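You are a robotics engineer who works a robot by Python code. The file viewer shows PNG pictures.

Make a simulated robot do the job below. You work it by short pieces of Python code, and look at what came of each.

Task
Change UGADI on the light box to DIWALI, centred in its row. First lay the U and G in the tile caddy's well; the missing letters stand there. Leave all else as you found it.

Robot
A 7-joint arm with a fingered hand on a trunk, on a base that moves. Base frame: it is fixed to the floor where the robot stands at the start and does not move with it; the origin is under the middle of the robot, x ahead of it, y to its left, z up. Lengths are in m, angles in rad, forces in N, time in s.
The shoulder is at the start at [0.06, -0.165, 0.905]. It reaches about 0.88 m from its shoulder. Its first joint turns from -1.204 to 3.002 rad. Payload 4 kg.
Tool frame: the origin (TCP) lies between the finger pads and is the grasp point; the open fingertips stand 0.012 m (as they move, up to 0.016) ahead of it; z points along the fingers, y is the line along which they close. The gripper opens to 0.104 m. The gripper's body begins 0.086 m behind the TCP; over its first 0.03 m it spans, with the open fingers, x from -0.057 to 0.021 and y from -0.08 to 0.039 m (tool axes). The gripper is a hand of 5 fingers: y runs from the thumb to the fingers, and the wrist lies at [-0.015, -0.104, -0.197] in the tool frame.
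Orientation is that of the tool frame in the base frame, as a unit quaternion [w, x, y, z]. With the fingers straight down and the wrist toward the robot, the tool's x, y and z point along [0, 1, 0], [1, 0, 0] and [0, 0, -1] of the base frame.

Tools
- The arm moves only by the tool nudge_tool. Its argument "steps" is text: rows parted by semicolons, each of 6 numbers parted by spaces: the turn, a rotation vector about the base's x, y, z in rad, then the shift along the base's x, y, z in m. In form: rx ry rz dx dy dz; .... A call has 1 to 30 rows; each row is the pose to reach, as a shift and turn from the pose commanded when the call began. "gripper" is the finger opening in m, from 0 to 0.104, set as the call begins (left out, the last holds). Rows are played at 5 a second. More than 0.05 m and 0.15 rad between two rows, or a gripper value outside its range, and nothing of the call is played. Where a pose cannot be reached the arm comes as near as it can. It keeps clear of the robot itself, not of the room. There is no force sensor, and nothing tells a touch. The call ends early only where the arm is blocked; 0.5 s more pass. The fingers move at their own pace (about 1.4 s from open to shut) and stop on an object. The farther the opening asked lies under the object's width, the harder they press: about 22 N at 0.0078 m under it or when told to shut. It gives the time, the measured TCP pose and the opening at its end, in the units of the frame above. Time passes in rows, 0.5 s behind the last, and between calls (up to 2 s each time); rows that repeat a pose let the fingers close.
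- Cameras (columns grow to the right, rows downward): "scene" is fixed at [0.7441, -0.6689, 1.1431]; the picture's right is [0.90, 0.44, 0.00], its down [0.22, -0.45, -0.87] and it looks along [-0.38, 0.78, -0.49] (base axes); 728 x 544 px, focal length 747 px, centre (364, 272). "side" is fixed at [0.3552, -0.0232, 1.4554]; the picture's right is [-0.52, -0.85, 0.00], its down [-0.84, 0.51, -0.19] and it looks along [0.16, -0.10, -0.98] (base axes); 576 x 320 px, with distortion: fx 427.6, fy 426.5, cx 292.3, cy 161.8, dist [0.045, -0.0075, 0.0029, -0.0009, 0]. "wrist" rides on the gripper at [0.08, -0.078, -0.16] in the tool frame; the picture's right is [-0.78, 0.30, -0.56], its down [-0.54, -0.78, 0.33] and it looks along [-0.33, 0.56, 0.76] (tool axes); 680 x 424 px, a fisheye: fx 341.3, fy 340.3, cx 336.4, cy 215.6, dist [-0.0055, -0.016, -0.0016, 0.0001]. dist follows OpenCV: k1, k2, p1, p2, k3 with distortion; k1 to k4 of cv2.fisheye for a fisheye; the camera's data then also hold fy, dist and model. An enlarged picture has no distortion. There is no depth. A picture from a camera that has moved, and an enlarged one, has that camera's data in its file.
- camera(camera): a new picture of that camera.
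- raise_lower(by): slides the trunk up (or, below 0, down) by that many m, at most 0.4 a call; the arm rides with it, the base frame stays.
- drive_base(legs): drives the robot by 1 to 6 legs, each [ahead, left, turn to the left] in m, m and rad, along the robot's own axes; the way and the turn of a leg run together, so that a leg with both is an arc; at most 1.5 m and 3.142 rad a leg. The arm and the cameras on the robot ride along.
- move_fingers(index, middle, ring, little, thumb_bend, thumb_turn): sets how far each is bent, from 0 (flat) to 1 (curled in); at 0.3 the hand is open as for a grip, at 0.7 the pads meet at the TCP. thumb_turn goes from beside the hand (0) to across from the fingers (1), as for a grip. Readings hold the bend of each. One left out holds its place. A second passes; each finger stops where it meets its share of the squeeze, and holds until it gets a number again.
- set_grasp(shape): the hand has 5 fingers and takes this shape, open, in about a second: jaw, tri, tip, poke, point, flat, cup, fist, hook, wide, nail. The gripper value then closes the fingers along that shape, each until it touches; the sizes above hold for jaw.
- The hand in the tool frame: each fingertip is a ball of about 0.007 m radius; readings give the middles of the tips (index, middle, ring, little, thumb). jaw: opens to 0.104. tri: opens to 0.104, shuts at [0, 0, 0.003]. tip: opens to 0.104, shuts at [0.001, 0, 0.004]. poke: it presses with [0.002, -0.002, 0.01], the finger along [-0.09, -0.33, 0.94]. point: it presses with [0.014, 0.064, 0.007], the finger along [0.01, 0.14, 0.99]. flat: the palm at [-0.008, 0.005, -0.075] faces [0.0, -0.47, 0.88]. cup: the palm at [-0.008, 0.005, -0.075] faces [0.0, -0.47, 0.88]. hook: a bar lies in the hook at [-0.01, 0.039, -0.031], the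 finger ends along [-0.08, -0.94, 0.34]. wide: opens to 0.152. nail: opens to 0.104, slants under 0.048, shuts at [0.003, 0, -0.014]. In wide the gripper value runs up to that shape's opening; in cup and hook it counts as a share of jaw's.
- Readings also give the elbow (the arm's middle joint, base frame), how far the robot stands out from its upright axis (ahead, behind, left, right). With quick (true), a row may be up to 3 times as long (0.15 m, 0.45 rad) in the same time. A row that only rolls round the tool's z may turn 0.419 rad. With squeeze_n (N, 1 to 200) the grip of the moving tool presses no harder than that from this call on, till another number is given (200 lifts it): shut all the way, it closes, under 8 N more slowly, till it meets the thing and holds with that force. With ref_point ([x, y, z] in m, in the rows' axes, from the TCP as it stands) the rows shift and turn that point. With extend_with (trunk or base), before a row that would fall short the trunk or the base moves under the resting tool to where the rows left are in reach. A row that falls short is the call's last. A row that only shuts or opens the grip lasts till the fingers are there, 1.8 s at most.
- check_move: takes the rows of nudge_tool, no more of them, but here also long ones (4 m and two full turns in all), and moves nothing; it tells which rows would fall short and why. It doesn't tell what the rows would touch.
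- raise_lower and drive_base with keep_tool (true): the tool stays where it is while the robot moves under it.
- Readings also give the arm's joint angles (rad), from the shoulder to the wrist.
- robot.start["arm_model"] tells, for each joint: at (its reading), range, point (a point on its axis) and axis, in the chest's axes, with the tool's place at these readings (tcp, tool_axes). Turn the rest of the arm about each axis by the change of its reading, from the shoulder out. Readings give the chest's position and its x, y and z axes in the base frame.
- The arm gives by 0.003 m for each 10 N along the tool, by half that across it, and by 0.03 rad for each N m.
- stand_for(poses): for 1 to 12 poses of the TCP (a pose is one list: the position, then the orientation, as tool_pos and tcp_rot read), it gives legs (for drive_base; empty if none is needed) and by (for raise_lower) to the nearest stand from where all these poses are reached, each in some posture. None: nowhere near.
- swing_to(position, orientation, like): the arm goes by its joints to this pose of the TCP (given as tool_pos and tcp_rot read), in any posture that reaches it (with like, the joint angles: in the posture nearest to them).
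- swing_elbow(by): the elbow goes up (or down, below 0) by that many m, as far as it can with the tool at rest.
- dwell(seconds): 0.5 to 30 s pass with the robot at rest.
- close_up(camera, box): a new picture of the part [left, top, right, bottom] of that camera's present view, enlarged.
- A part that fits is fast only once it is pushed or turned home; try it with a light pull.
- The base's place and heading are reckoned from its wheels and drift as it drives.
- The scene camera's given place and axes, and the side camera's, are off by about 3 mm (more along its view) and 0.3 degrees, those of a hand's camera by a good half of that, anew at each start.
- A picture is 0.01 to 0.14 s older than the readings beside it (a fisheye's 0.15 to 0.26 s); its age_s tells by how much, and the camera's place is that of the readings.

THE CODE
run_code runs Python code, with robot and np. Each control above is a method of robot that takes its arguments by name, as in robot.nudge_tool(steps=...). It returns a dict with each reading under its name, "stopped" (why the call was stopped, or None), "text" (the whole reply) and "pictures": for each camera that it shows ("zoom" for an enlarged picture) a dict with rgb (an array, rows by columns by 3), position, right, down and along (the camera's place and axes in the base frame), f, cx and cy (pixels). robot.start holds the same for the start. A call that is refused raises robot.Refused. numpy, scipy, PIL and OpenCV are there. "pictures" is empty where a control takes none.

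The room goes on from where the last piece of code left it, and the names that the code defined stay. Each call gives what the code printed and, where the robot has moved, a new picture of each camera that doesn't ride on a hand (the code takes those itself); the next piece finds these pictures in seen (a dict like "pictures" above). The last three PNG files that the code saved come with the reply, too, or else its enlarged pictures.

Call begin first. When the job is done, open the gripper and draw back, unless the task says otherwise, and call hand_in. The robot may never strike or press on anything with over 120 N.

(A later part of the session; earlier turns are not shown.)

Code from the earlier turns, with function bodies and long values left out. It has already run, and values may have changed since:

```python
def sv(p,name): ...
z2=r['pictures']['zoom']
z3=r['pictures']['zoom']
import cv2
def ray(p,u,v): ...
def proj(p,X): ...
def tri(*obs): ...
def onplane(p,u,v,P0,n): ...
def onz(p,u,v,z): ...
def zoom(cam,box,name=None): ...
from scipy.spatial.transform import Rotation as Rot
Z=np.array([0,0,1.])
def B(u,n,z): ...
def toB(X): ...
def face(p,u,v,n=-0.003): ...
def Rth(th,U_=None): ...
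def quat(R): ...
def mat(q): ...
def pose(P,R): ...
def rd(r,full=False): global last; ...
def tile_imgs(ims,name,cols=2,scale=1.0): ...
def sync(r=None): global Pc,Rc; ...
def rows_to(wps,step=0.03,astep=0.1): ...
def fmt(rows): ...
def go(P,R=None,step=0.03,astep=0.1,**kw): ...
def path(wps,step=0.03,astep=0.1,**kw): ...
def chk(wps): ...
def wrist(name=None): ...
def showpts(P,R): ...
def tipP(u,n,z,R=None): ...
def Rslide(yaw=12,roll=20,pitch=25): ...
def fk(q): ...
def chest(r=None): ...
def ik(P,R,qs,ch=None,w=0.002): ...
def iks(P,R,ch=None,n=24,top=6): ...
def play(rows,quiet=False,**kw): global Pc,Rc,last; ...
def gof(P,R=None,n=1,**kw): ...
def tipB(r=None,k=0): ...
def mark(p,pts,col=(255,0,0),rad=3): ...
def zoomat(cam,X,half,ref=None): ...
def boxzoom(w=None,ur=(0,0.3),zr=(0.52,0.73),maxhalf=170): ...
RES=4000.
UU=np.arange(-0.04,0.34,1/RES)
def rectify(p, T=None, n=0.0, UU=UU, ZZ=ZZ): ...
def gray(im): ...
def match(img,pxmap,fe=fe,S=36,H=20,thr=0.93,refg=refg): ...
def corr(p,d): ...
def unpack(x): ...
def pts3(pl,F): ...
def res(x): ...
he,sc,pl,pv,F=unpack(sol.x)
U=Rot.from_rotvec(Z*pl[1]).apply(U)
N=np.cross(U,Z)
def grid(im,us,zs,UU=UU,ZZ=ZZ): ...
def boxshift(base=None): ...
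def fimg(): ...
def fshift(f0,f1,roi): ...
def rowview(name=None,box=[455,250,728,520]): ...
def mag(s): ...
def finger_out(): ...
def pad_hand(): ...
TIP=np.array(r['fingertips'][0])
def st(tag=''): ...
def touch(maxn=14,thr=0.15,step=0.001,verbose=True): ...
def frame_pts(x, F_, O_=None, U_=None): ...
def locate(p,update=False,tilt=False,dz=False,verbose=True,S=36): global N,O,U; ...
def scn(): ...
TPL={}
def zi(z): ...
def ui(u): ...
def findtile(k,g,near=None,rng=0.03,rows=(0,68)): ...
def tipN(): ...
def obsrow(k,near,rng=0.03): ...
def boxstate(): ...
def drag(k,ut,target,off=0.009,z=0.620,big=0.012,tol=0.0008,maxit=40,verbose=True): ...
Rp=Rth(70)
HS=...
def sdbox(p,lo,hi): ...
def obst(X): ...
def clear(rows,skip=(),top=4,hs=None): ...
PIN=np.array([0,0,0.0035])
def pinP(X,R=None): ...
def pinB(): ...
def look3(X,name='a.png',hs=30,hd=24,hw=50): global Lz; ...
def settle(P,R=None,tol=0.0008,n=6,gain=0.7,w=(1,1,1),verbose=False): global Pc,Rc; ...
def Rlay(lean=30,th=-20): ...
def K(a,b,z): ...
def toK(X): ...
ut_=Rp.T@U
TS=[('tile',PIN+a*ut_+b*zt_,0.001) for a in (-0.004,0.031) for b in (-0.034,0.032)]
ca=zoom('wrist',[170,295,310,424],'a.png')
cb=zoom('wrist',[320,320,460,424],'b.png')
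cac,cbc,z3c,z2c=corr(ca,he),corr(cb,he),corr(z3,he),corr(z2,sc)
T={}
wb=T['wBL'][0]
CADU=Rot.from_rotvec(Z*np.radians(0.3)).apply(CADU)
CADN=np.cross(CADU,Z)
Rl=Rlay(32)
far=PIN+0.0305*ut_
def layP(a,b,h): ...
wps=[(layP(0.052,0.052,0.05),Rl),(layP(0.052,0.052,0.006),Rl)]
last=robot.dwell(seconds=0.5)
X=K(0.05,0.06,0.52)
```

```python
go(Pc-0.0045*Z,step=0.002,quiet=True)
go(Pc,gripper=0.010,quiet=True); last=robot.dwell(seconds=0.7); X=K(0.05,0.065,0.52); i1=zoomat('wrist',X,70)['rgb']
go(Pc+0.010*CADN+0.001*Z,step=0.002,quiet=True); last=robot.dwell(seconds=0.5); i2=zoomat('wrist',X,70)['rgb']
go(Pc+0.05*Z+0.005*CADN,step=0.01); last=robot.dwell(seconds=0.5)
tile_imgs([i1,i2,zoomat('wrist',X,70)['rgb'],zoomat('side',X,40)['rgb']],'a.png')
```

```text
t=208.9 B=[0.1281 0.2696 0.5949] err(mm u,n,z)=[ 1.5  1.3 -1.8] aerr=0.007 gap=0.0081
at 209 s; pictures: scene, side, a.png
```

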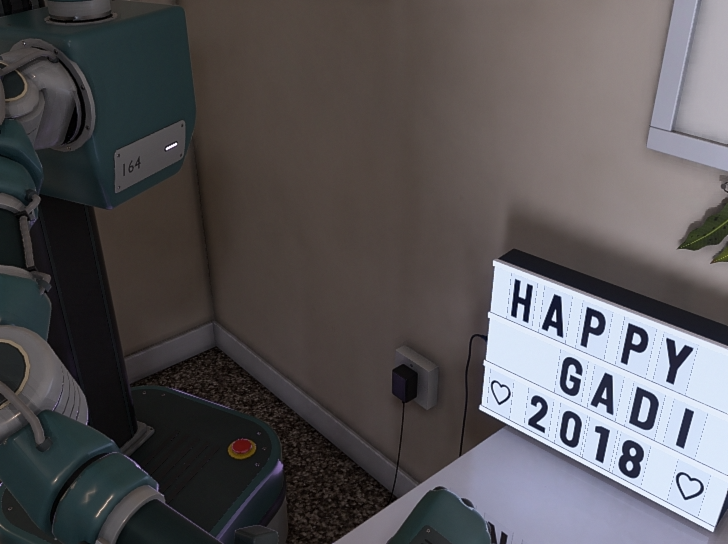

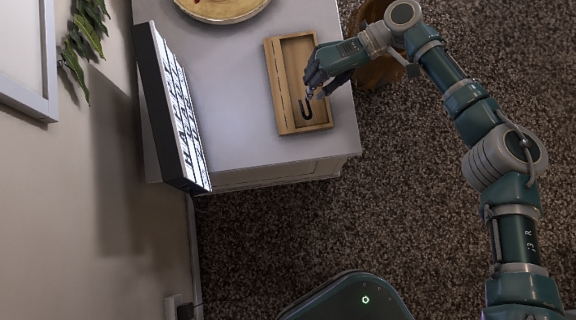

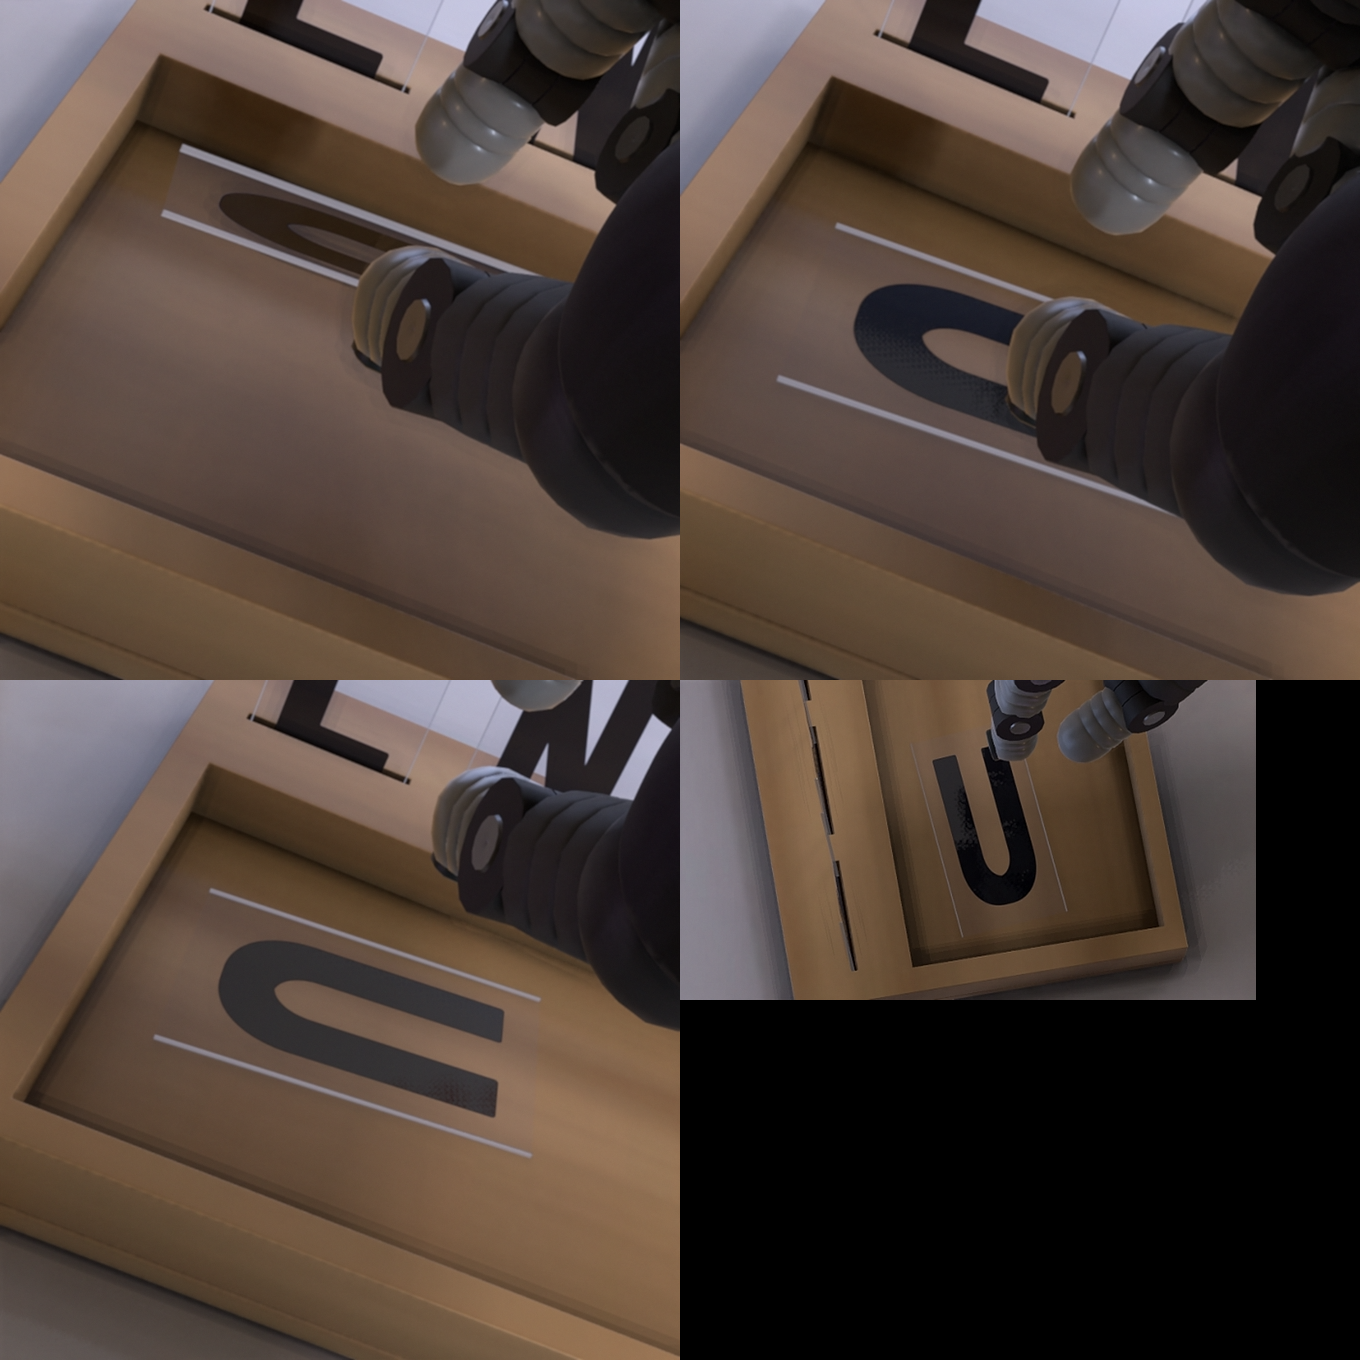

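```python
def pad_hand():
    global TIP
    robot.set_grasp(shape='point'); robot.dwell(seconds=2.5)
    robot.move_fingers(thumb_bend=1.0,thumb_turn=0.0); robot.dwell(seconds=3)
    robot.move_fingers(middle=0,ring=0,little=0); r=rd(robot.dwell(seconds=5),True)
    return r
Rs=Rslide(-24,22,8)
wps=[(K(0.06,0.075,0.68),Rl),(B(0.0,0.15,0.73),Rth(35)),(tipP(0.08,0.14,0.72),Rs)]
sync(); clear(rows_to(wps)); chk(wps); r=path(wps); r=pad_hand()
```

```text
clearance: [(('tiles', 'itip'), np.float64(0.053), 0), (('tiles', 'iDIP'), np.float64(0.064), 0), (('tiles', 'ttip'), np.float64(0.065), 0), (('tiles', 'rPIP'), np.float64(0.066), 0)] of 42
every row is in reach
fingertips at the last pose, as now bent (base frame): [[0.544, -0.045, 0.722], [0.499, -0.076, 0.733], [0.486, -0.081, 0.72], [0.477, -0.085, 0.712], [0.525, -0.03, 0.729]]
t=219.3 B=[0.0199 0.1153 0.7255] err(mm u,n,z)=[-0.3 -0.7  0.4] aerr=0.008 gap=0.0081
t=233.5 pos=[0.5323, -0.0413, 0.7253] B=[0.0198 0.1153 0.7253] gap=0.0297 stopped=None
 bend=[0.29, 0.71, 0.76, 0.75, 1.0, 0.41] tips=[[0.0145, 0.0629, -0.0004], [-0.0124, 0.0179, -0.0139], [-0.0284, 0.0079, -0.0252], [-0.043, 0.0059, -0.029], [0.0265, 0.032, -0.0307]]
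 q=[0.367, 0.656, -0.607, 2.318, 0.117, -1.155, 2.36] elbow=[0.1715, -0.3608, 0.6532] base=[0.0014, 0.0001, -0.003] chest=[0.0018, -0.0024, 0.9062]
at 233 s; pictures: scene, side
```

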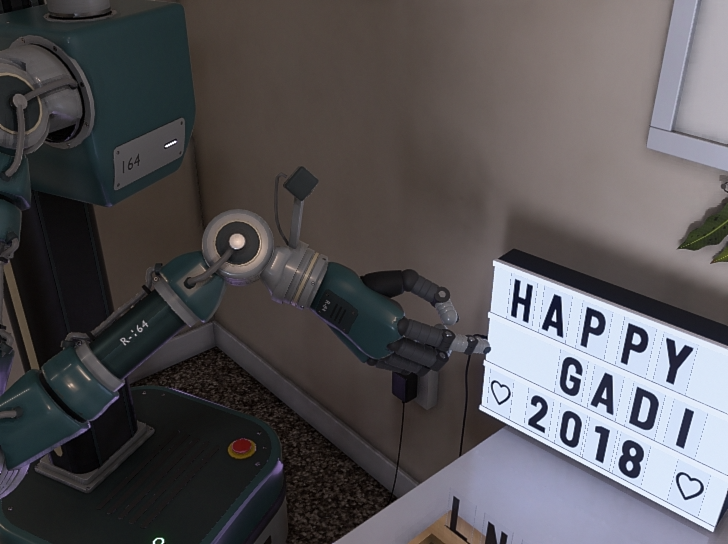

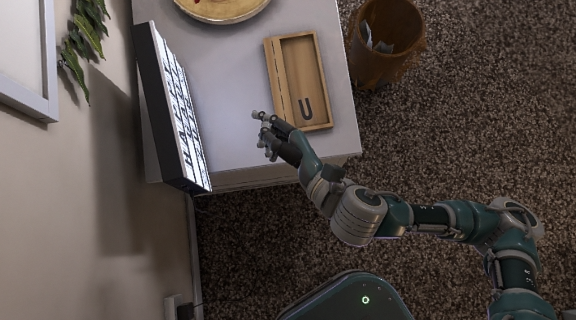

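```python
def pad_hand():
    global last
    robot.nudge_tool(steps='0 0 0 0 0 0',squeeze_n=200)
    robot.set_grasp(shape='point'); robot.dwell(seconds=2.5)
    robot.move_fingers(thumb_bend=1.0,thumb_turn=0.0); robot.dwell(seconds=3)
    robot.move_fingers(middle=0,ring=0,little=0)
    for i in range(6):
        last=robot.dwell(seconds=2)
        if max(last['bend'][1:4])<0.03 and last['bend'][5]<0.12: break
    return rd(last,True)
r=pad_hand()
```

```text
t=248.9 pos=[0.5323, -0.0413, 0.7253] B=[0.0198 0.1153 0.7253] gap=0.0473 stopped=None
 bend=[0.29, 0.0, 0.0, 0.0, 0.97, 0.05] tips=[[0.0145, 0.0629, -0.0004], [-0.01, 0.1066, -0.0202], [-0.0316, 0.0971, -0.0239], [-0.0543, 0.0759, -0.0364], [0.0403, 0.0426, -0.053]]
 q=[0.365, 0.656, -0.607, 2.318, 0.117, -1.155, 2.36] elbow=[0.1715, -0.3608, 0.6532] base=[0.0014, 0.0001, -0.003] chest=[0.0018, -0.0024, 0.9062]
at 249 s; pictures: scene, side
```

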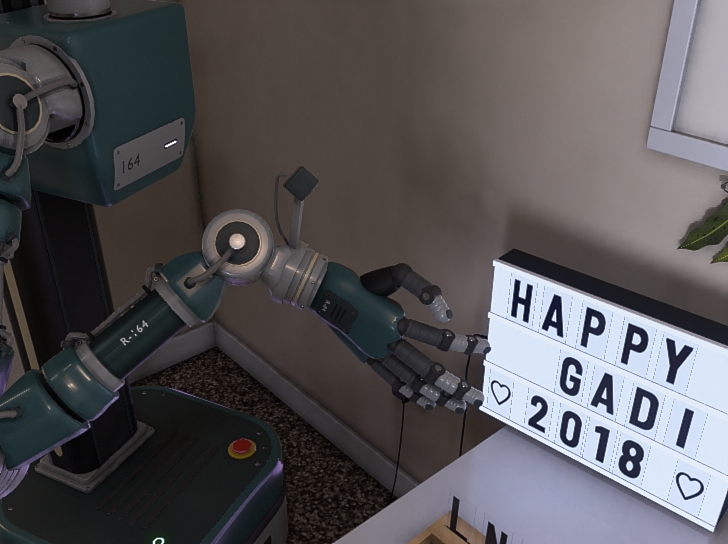

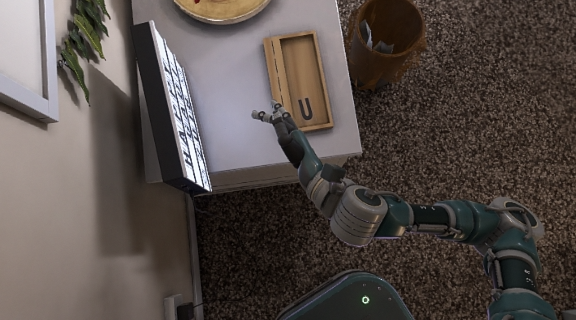

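```python
def findtile(k,g,near=None,rng=0.03,rows=(0,68)):
    c0=66 if (near is not None and near<0.022 and k!='I') else 0
    t=TPL[k][rows[0]:rows[1],c0:]; y0=zi(0.649)+rows[0]
    x0,x1=(0,g.shape[1]) if near is None else (max(0,ui(near-rng)-62+c0),min(g.shape[1],ui(near+rng)+63))
    m=cv2.matchTemplate(g[y0-14:y0+t.shape[0]+14,x0:x1],t,cv2.TM_CCOEFF_NORMED); _,mx,_,(j,i)=cv2.minMaxLoc(m)
    return round(float(UU[0]+(x0+j+62-c0)/RES),4),round((14-i)/RES,4),round(mx,2)
locate(scn(),update=True); Rs=Rslide(-24,22,8)
sync(); go(tipP(0.12,0.05,0.64),Rs,quiet=True); gof(tipP(0.122,0.02,0.62),Rs)
ut=drag('G',0.1134,0.05,big=0.02,tol=0.006)
rowview('a.png');
```

```text
locate n=63 rms=0.36 du=0.11 dn=0.03 yaw=0.023 tilt=0.00 dz=-0.00 | dn left 0.09 right -0.02
t=251.8 B=[ 0.0616 -0.0055  0.6274] err(mm u,n,z)=[-0.6 -1.5  2.3] aerr=0.002 gap=0.0474
  touch [0.1239 0.0049 0.6206] dn -0.79 (0.114, 0.001, 1.0)
  tip [0.1036 0.0046 0.6187] tile (0.0965, 0.0008, 1.0) ratio 0.88 dn -0.28 tilt -0.13
  tip [0.0838 0.0038 0.6194] tile (0.0782, 0.0018, 1.0) ratio 0.91 dn -0.47 tilt 0.42
  tip [0.0623 0.0035 0.6182] tile (0.0593, 0.0013, 1.0) ratio 0.95 dn -0.89 tilt -0.04
  tip [0.0579 0.0031 0.6196] tile (0.0542, 0.0018, 1.0) ratio 1.02 dn -0.76 tilt 0.15
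locate n=63 rms=0.37 du=-0.20 dn=-0.65 yaw=-0.162 tilt=0.00 dz=-0.00 | dn left -1.06 right -0.23
G at (0.0553, 0.0008, 1.0)
at 265 s; pictures: scene, side, a.png
```

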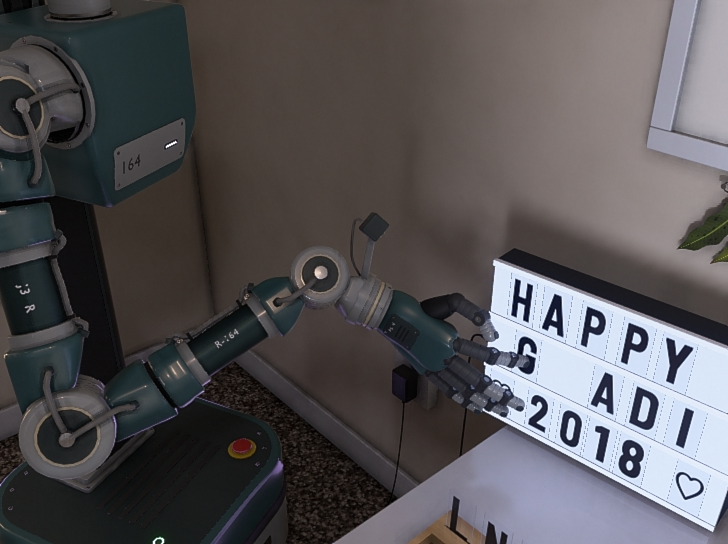

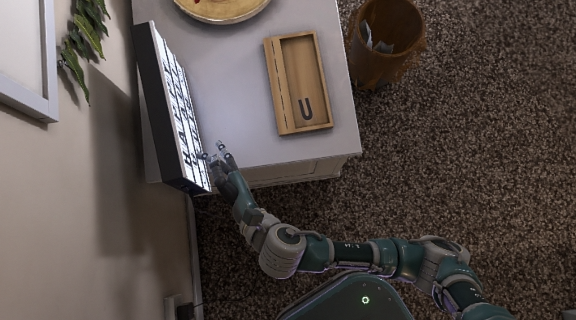

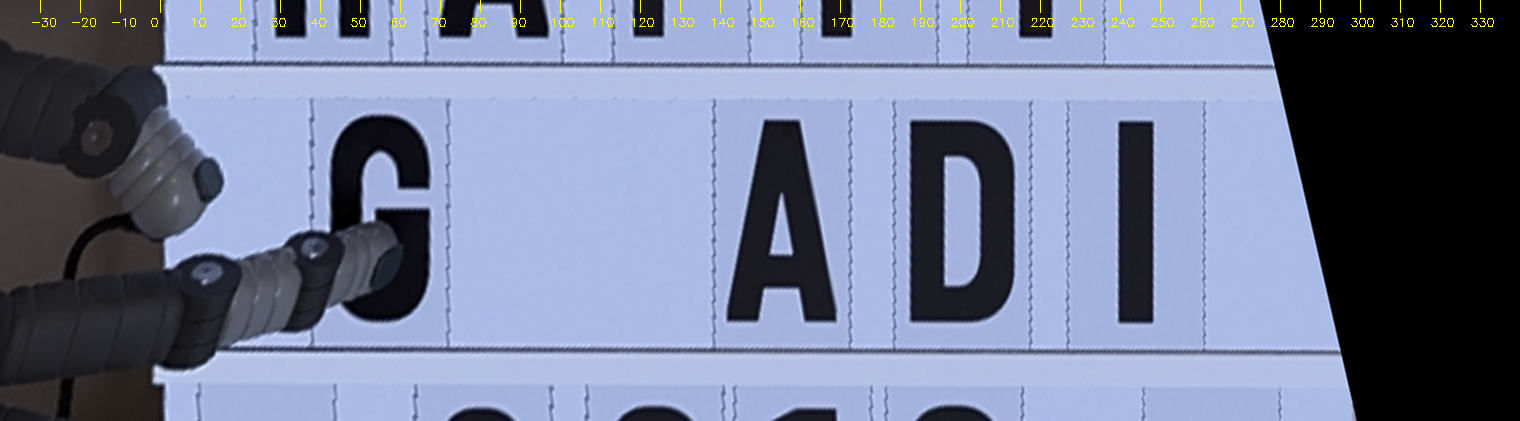

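```python
ut=drag('G',0.0553,0.0022,off=0.011,big=0.02,tol=0.001)
rowview('a.png');
```

```text
touch [0.0665 0.0046 0.6184] dn 0.14 (0.0553, 0.001, 1.0)
  tip [0.046  0.0031 0.6183] tile (0.0435, 0.0015, 1.0) ratio 0.59 dn -1.67 tilt 0.13
  tip [0.026  0.0013 0.6186] tile (0.0337, 0.0015, 0.99) ratio 0.49 dn -2.04 tilt 0.16
  tip [0.0069 0.002  0.6196] tile (0.0187, 0.0015, 1.0) ratio 0.75 dn -3.16 tilt 0.14
  touch [0.0318 0.0038 0.6174] dn -0.47 (0.0168, 0.0013, 1.0)
  tip [0.0169 0.0018 0.6171] tile (0.0018, 0.001, 0.99) ratio 1.03 dn -1.88 tilt 0.16
locate n=63 rms=0.47 du=-0.17 dn=-0.96 yaw=-0.403 tilt=0.00 dz=-0.00 | dn left -2.00 right 0.08
G at (0.0042, 0.0008, 1.0)
at 282 s; pictures: scene, side, a.png
```

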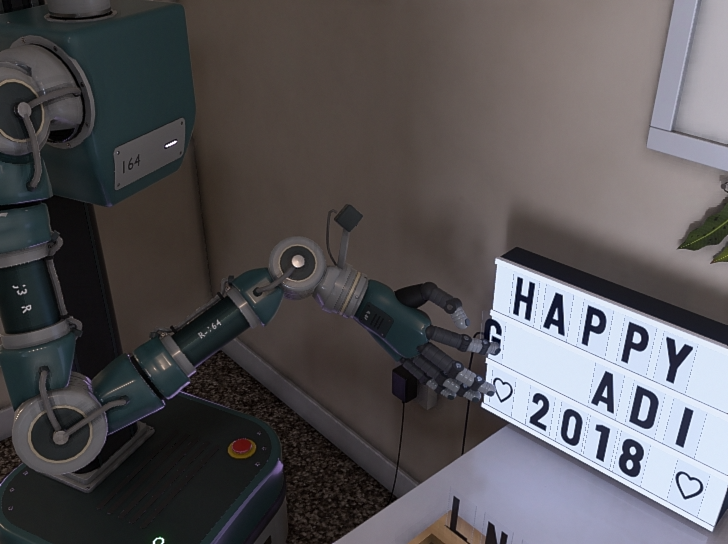

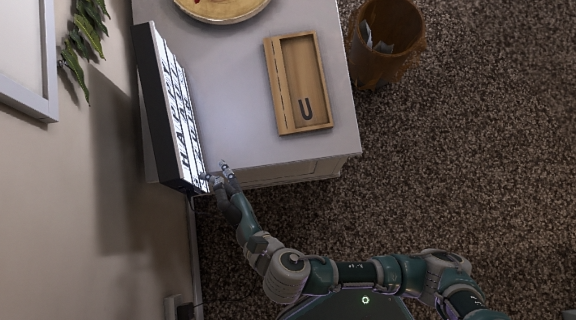

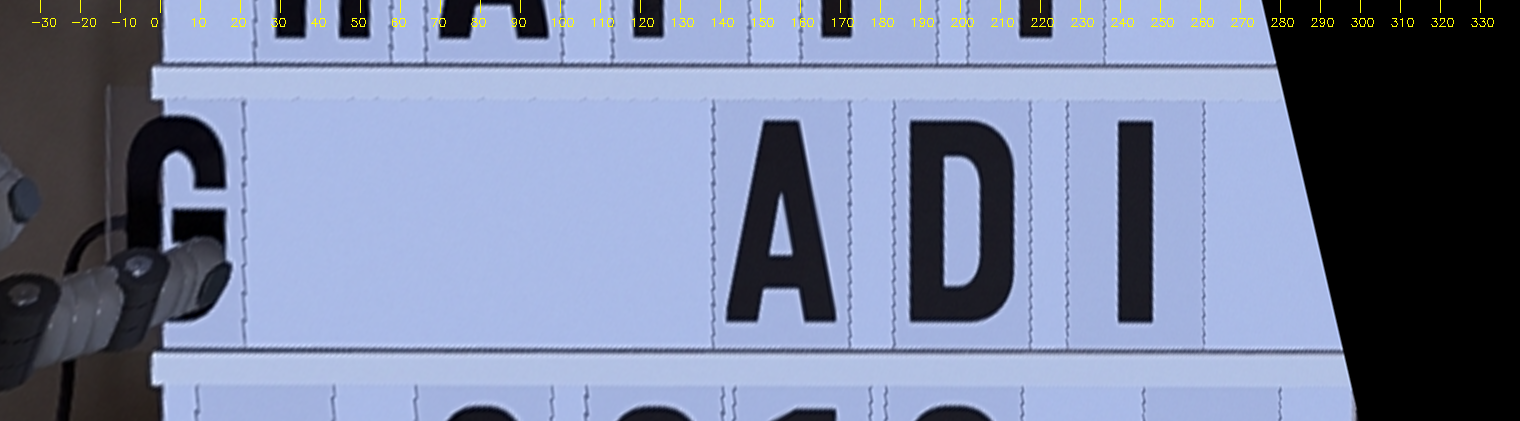

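```python
def to_left_pinch(zp=0.622,th=70):
    global Rp,last
    go(Pc+0.03*N,quiet=True); go(tipP(-0.02,0.11,0.69),Rs,quiet=True)
    robot.set_grasp(shape='tip'); robot.dwell(seconds=2); robot.nudge_tool(steps='0 0 0 0 0 0',gripper=0.012); last=robot.dwell(seconds=1.5); sync()
    Rp=Rth(th)
    wps=[(B(-0.04,0.10,0.72),Rc),(B(-0.04,0.08,0.72),Rp),(pinP(B(-0.045,0,zp+0.008)),Rp)]
    clear(rows_to(wps)); path(wps,quiet=True)
    sync(); go(pinP(B(-0.028,0,zp)),Rp,quiet=True); print(settle(pinP(B(-0.026,0,zp)),Rp,tol=0.0015))
    print(pinB(),tipB(),tipB(k=4),last['finger_gap'])
to_left_pinch()
base=boxshift(); go(pinP(B(-0.0105,0,0.622)),Rp,step=0.005)
print(settle(pinP(B(-0.009,-0.0003,0.622)),Rp,w=(1,1,0.5))); print(pinB(),boxshift(base))
look3(B(-0.008,0,0.622),'b.png',hs=24,hd=18,hw=40)
```

```text
clearance: [(('box', 'itip'), np.float64(0.035), 35), (('box', 'ttip'), np.float64(0.038), 36), (('box', 'rPIP'), np.float64(0.049), 35), (('box', 'iDIP'), np.float64(0.049), 34)] of 37
[ 0.9  0.1 -1. ]
[-0.0269 -0.0001  0.623 ] [-0.0269 -0.0126  0.6213] [-0.0277  0.014   0.6236] 0.0114
t=301.4 B=[-0.0135 -0.0001  0.623 ] err(mm u,n,z)=[ 0.3 -0.1 -0.2] aerr=0.003 gap=0.0114
[ 0.3  0.  -0.8]
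[-0.0093 -0.0003  0.6228] [array([-0., -0.], dtype=float32), array([-0.,  0.], dtype=float32)]
at 302 s; pictures: scene, side, b.png
```

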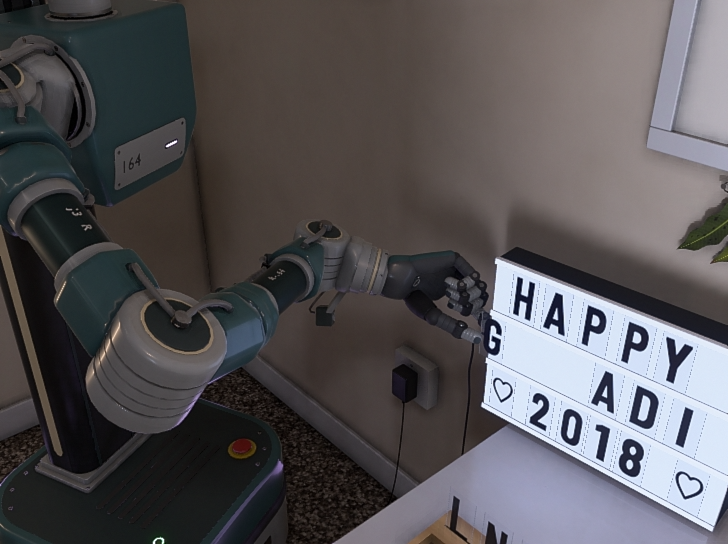

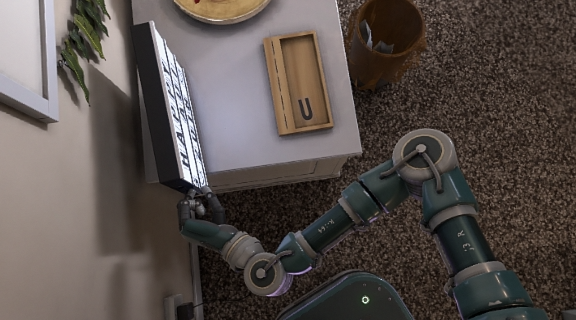

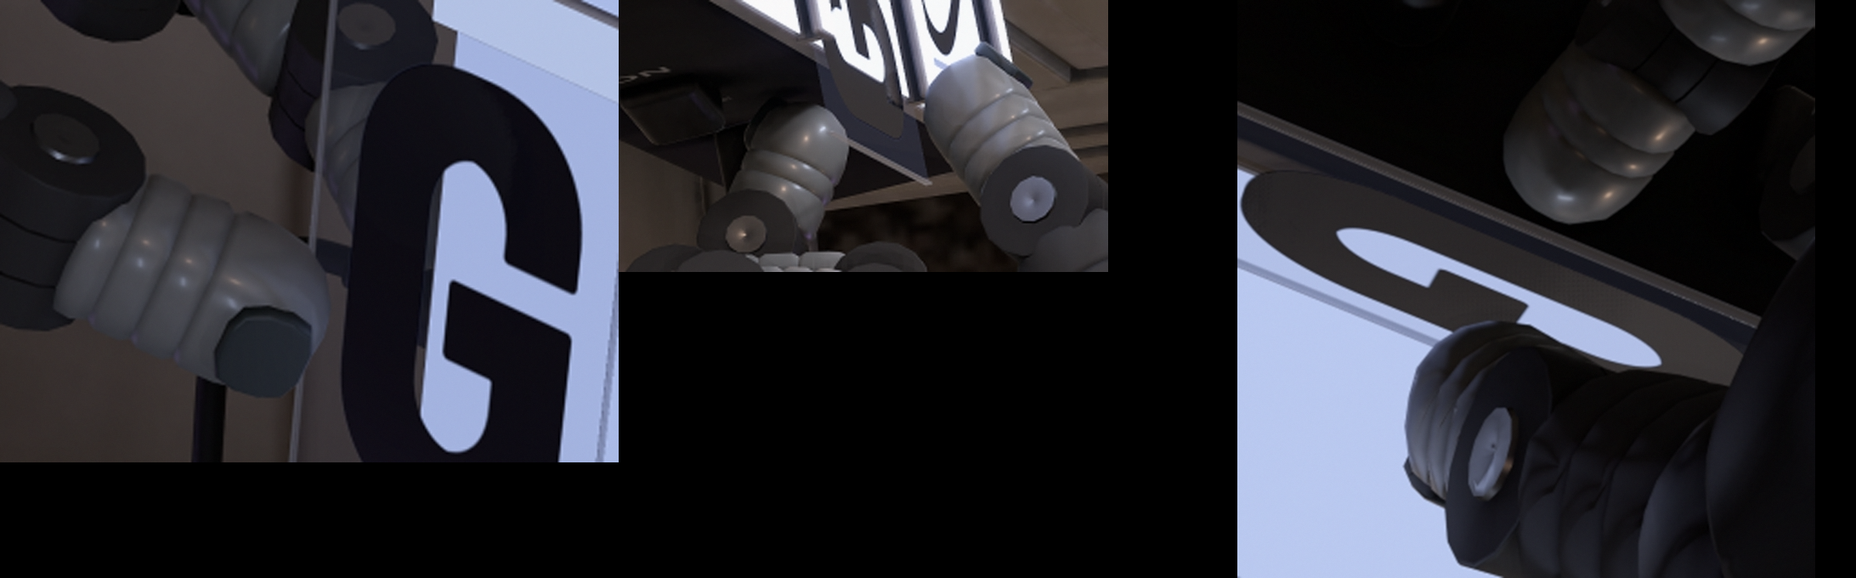

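```python
r=rd(robot.nudge_tool(steps='0 0 0 0 0 0;0 0 0 0 0 0',gripper=0.0,squeeze_n=6)); r=rd(robot.dwell(seconds=1.5),True); print(boxshift(base))
look3(B(-0.008,0,0.622),'b.png',hs=24,hd=18,hw=40)
go(Pc-0.010*U,step=0.003); go(Pc-0.03*U,step=0.004); print(boxshift(base),last['fingertips']); look3(B(-0.04,0,0.622),hs=36,hd=24,hw=70)
```

```text
t=303.8 pos=[0.5349, 0.0857, 0.6243] B=[-0.0126 -0.0007  0.6243] gap=0.0 stopped=None
t=305.3 pos=[0.5349, 0.0856, 0.6243] B=[-0.0126 -0.0006  0.6243] gap=0.0 stopped=None
 bend=[0.69, 1.0, 1.0, 1.0, 0.7, 1.0] tips=[[0.0019, 0.0029, 0.0031], [-0.0077, -0.003, -0.0597], [-0.0245, -0.0049, -0.0654], [-0.0361, -0.0061, -0.0709], [-0.0002, -0.0079, 0.0028]]
 q=[1.11, 0.386, -1.759, 1.986, -0.295, -1.283, 0.279] elbow=[0.3451, -0.2766, 0.7596] base=[0.0014, 0.0001, -0.003] chest=[0.0008, -0.0004, 0.906]
[array([-0.83,  0.57], dtype=float32), array([-0.25,  0.17], dtype=float32)]
t=306.5 B=[-0.0213  0.0004  0.6246] err(mm u,n,z)=[1.2 0.8 0.6] aerr=0.000 gap=0.0
t=308.5 B=[-0.0517 -0.0006  0.6231] err(mm u,n,z)=[ 0.8 -0.3 -0.9] aerr=0.000 gap=0.0
[array([-0.89,  0.64], dtype=float32), array([-0.28,  0.18], dtype=float32)] [[0.0019, 0.0029, 0.0031], [-0.0077, -0.003, -0.0597], [-0.0245, -0.0049, -0.0654], [-0.0361, -0.0061, -0.0709], [-0.0002, -0.0079, 0.0028]]
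at 308 s; pictures: scene, side, b.png, a.png
```

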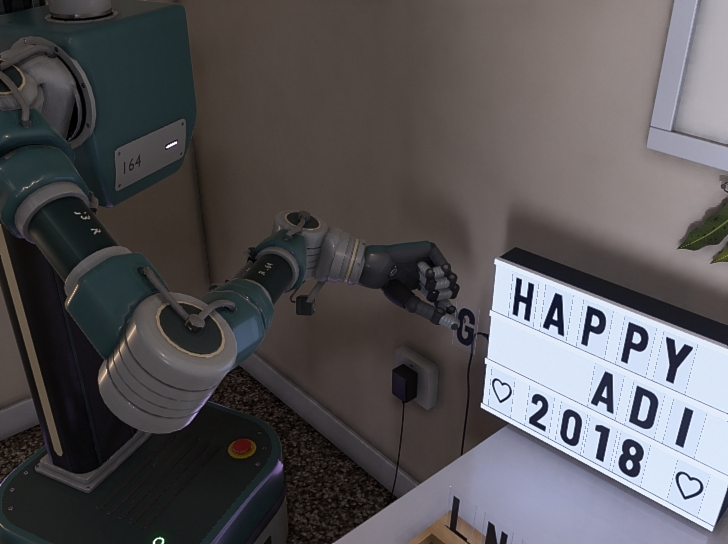

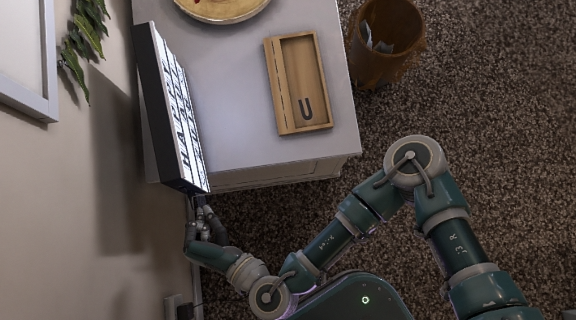

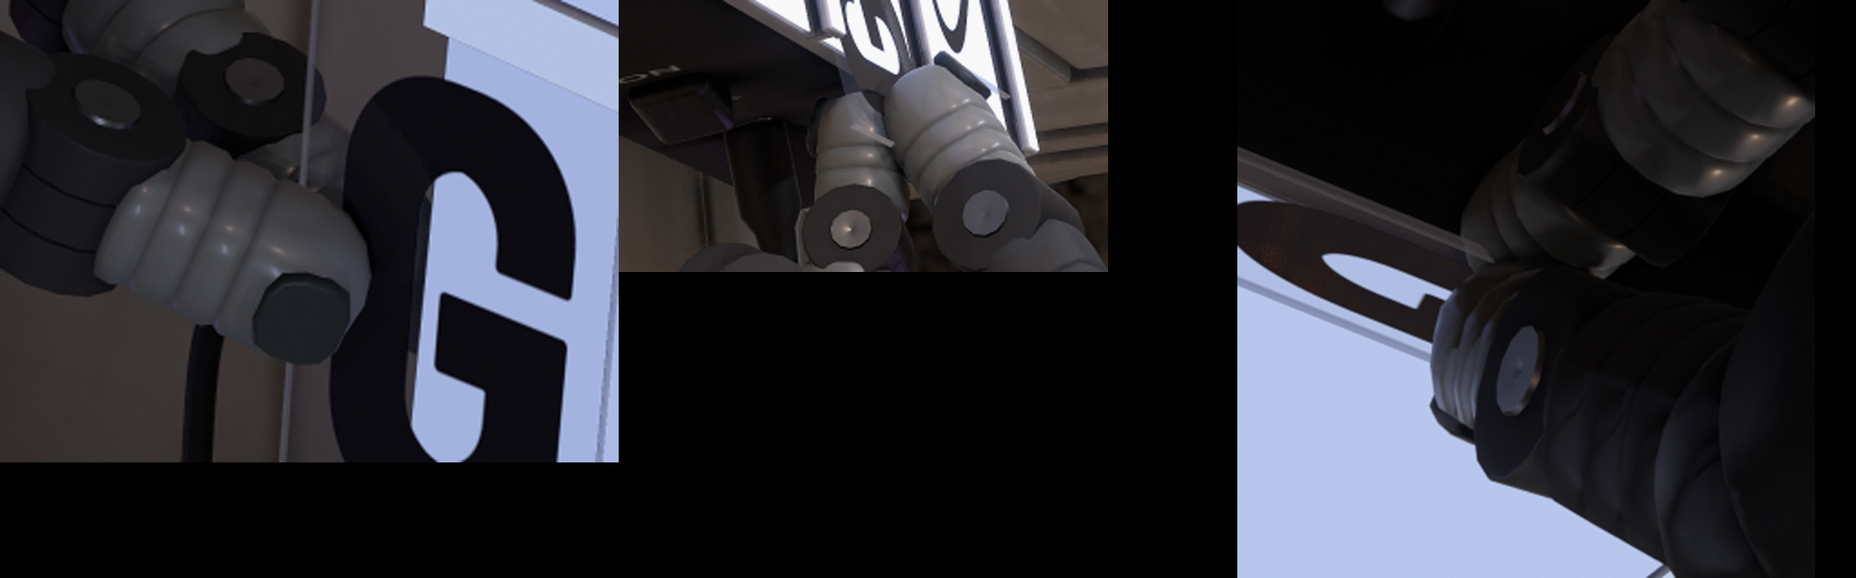

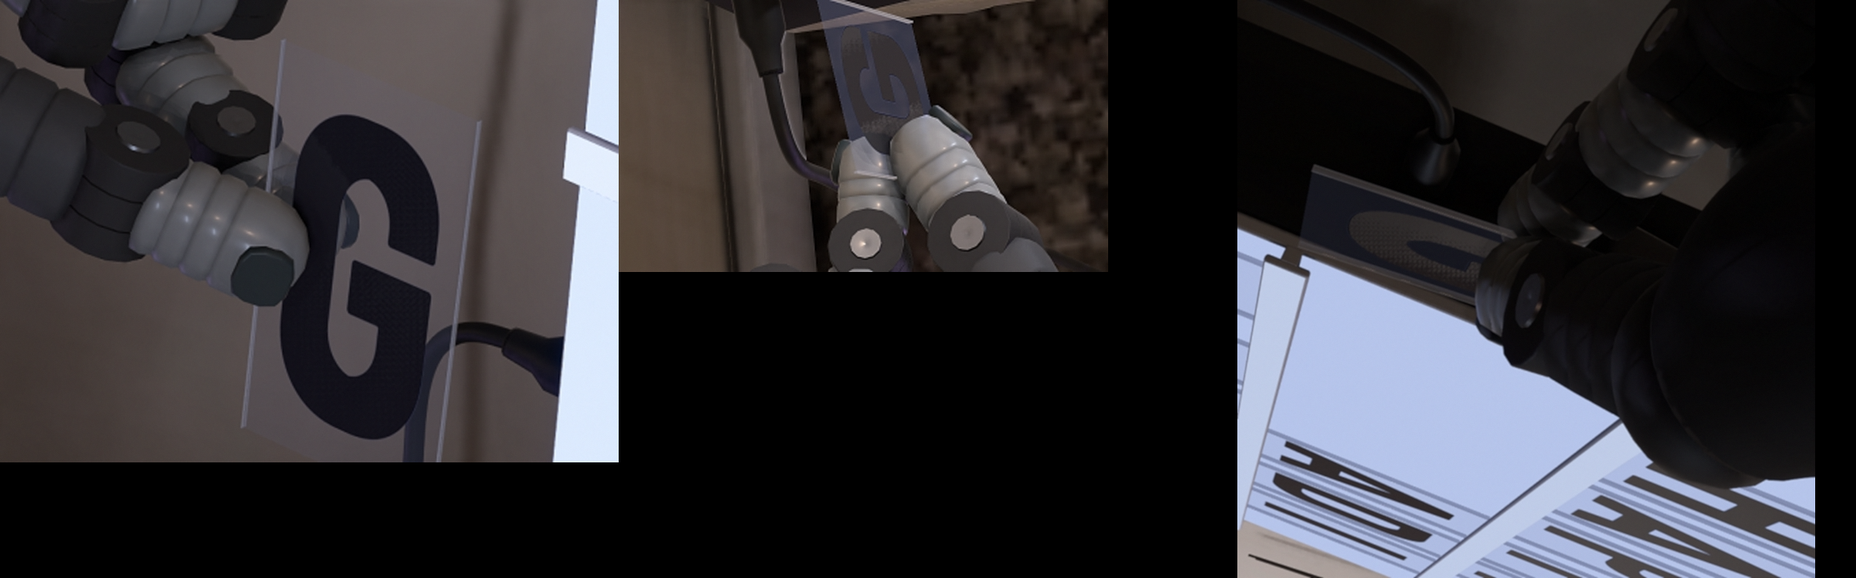

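```python
ut_=Rp.T@U; zt_=Rp.T@Z; far=PIN+0.0305*ut_+np.array([0,-0.0025,0])
Rl=Rot.from_rotvec(Z*np.radians(-6)).as_matrix()@Rlay(32)
wps=[(B(-0.06,0.06,0.66),Rp),(B(-0.02,0.15,0.72),Rth(35)),(K(0.10,0.075,0.66),Rl),(layP(0.126,0.054,0.05),Rl),(layP(0.126,0.054,0.006),Rl)]
clear(rows_to(wps),skip=('caddy',),hs=HS+TS); chk(wps)
print(ik(*wps[-1],np.array([1.173, 0.813, -1.145, 0.897, 2.498, -1.428, -1.271])))
```

```text
clearance: [(('cab', 'tile'), np.float64(0.01), 25), (('cab', 'ttip'), np.float64(0.024), 25), (('tiles', 'tile'), np.float64(0.025), 23), (('tiles', 'iDIP'), np.float64(0.025), 25)] of 26
would fall short: row 7, 8 (row 7: the arm is stretched; short by 0.034 m and 0.0 rad; the last pose is in reach with the trunk moved by -0.15 m; with extend_with the robot looks for a place from which the rows are in reach)
fingertips at the last pose, as now bent (base frame): [[0.665, -0.226, 0.55], [0.676, -0.271, 0.595], [0.691, -0.28, 0.593], [0.702, -0.287, 0.593], [0.662, -0.235, 0.545]]
(array([ 1.1362,  0.4511, -1.1336,  0.1231,  2.4933, -1.5218, -1.6683]), np.float64(0.02485214232200812), array([ 0.3484, -0.2948,  0.7806]))
at 308 s; pictures: scene, side
```

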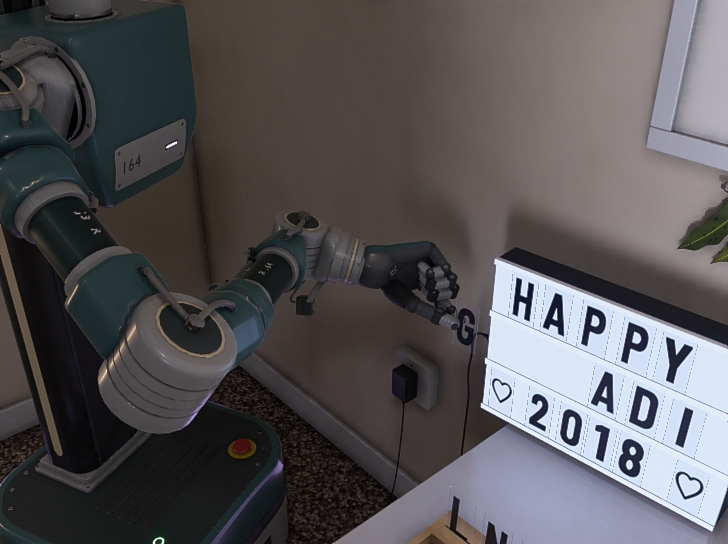

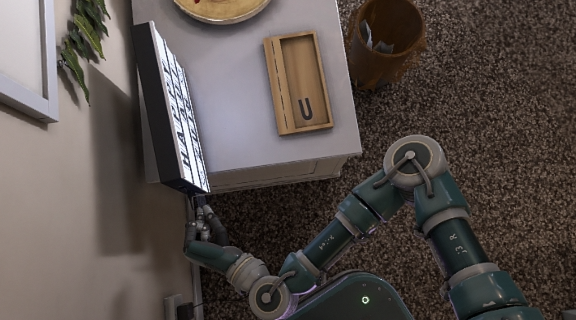

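```python
path(wps[:2],step=0.02,astep=0.08)
r=rd(robot.raise_lower(by=-0.16,keep_tool=True),True); sync()
chk(wps[2:]); print(ik(*wps[-1],np.array([1.173, 0.813, -1.145, 0.897, 2.498, -1.428, -1.271])))
r=path(wps[2:4],step=0.02,astep=0.08); rd(r,True); sync(); path(wps[4:],step=0.008); last=robot.dwell(seconds=0.5)
print(toK(np.array(last['tool_pos'])+mat(last['tcp_rot'])@far))
X=K(0.12,0.06,0.52); tile_imgs([zoomat('wrist',X,80)['rgb'],zoomat('side',X,50)['rgb']],'a.png')
```

```text
t=311.2 B=[-0.0201  0.1502  0.7212] err(mm u,n,z)=[-0.1  0.2  1.2] aerr=0.008 gap=0.0
t=315.1 pos=[0.4824, -0.0557, 0.7212] B=[-0.0203  0.1499  0.7212] gap=0.0 stopped=None
 bend=[0.68, 1.0, 1.0, 1.0, 0.7, 1.0] tips=[[0.0027, 0.004, 0.004], [-0.0077, -0.003, -0.0597], [-0.0245, -0.0049, -0.0654], [-0.0361, -0.0061, -0.0709], [0.0014, -0.0073, 0.0035]]
 q=[1.78, 0.901, -1.283, 2.218, 1.36, -1.227, -0.061] elbow=[0.279, -0.4199, 0.8012] base=[0.0014, 0.0001, -0.003] chest=[0.0013, -0.0008, 0.7481]
every row is in reach
fingertips at the last pose, as now bent (base frame): [[0.664, -0.225, 0.551], [0.675, -0.271, 0.594], [0.69, -0.281, 0.593], [0.701, -0.288, 0.593], [0.661, -0.234, 0.546]]
(array([ 1.3316,  0.5748, -1.1539,  0.343 ,  2.4806, -1.6038, -1.3719]), np.float64(0.00013177632186694454), array([ 0.349, -0.332,  0.686]))
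t=319.2 B=[0.2056 0.2637 0.5955] err(mm u,n,z)=[-0.9  1.6  0. ] aerr=0.001 gap=0.0
t=319.2 pos=[0.6637, -0.232, 0.5955] B=[0.2056 0.2637 0.5955] gap=0.0 stopped=None
 bend=[0.68, 1.0, 1.0, 1.0, 0.7, 1.0] tips=[[0.0027, 0.004, 0.004], [-0.0077, -0.003, -0.0597], [-0.0245, -0.0049, -0.0654], [-0.0361, -0.0061, -0.0709], [0.0014, -0.0073, 0.0035]]
 q=[1.339, 0.649, -1.052, 0.527, 2.398, -1.56, -1.236] elbow=[0.3376, -0.3541, 0.6942] base=[0.0014, 0.0001, -0.003] chest=[0.0028, -0.001, 0.7517]
t=321.4 B=[0.2083 0.2605 0.5513] err(mm u,n,z)=[ 1.9 -1.6 -0.2] aerr=0.003 gap=0.0
[0.1277 0.052  0.5212]
at 322 s; pictures: scene, side, a.png
```

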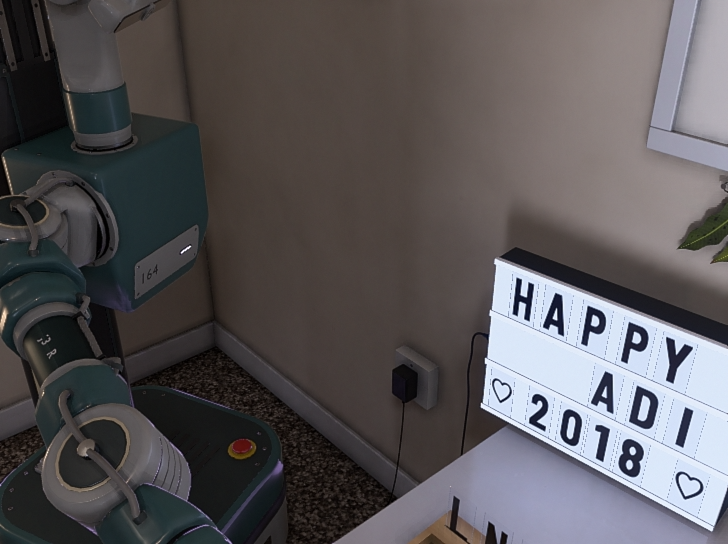

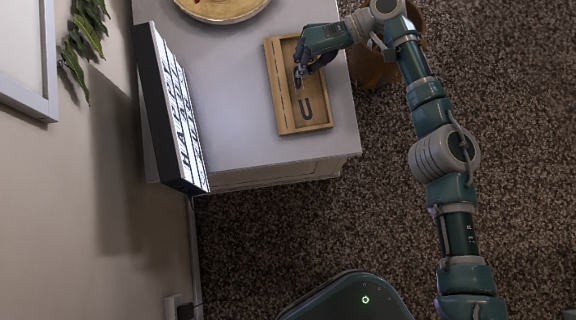

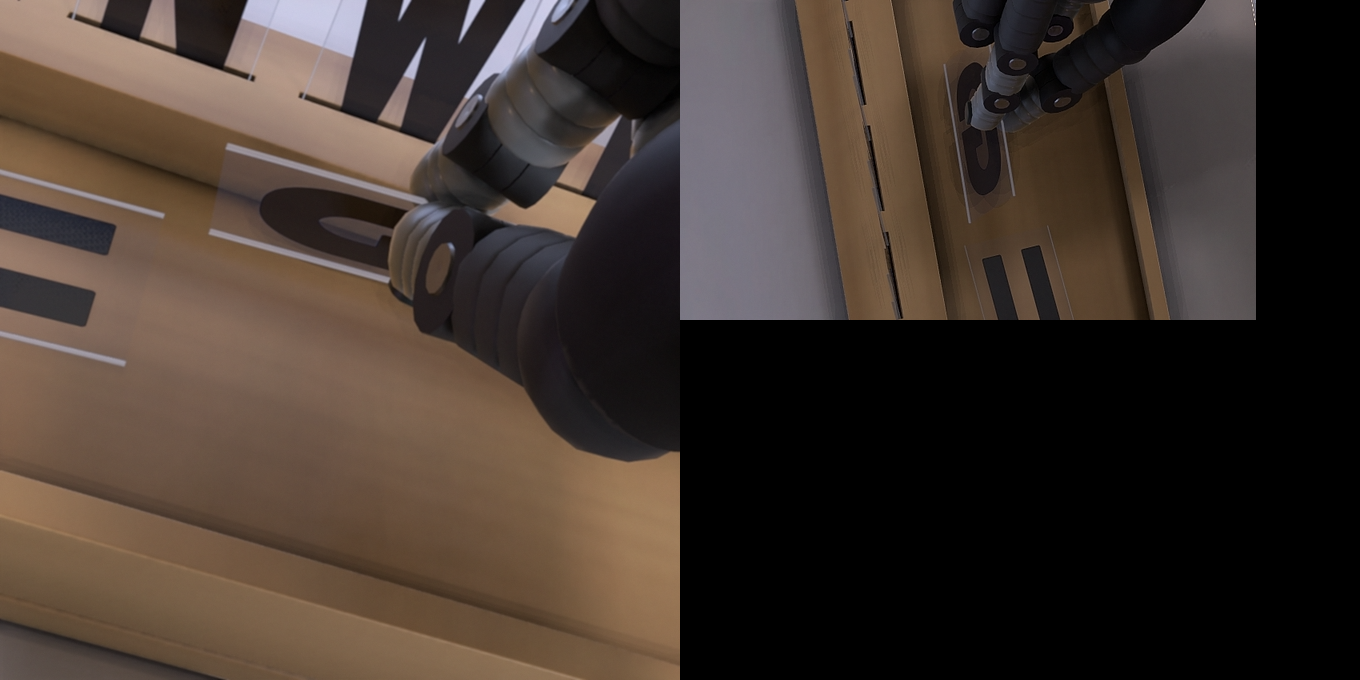

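```python
go(Pc-0.0045*Z,step=0.002,quiet=True)
go(Pc,gripper=0.010,quiet=True); last=robot.dwell(seconds=0.7)
go(Pc+0.010*CADN+0.001*Z-0.002*CADU,step=0.002,quiet=True); last=robot.dwell(seconds=0.5); i2=zoomat('wrist',X,80)['rgb']
go(Pc+0.05*Z+0.005*CADN-0.01*CADU,step=0.01); go(K(0.08,0.09,0.68)); last=robot.dwell(seconds=0.5)
tile_imgs([i2,zoomat('wrist',X,110)['rgb']],'a.png')
```

```text
t=329.7 B=[0.195  0.2759 0.5967] err(mm u,n,z)=[ 1.7 -0.2 -1.3] aerr=0.004 gap=0.0096
t=330.7 B=[0.1615 0.2801 0.6778] err(mm u,n,z)=[ 2.   1.2 -2.2] aerr=0.006 gap=0.0096
at 331 s; pictures: scene, side, a.png
```

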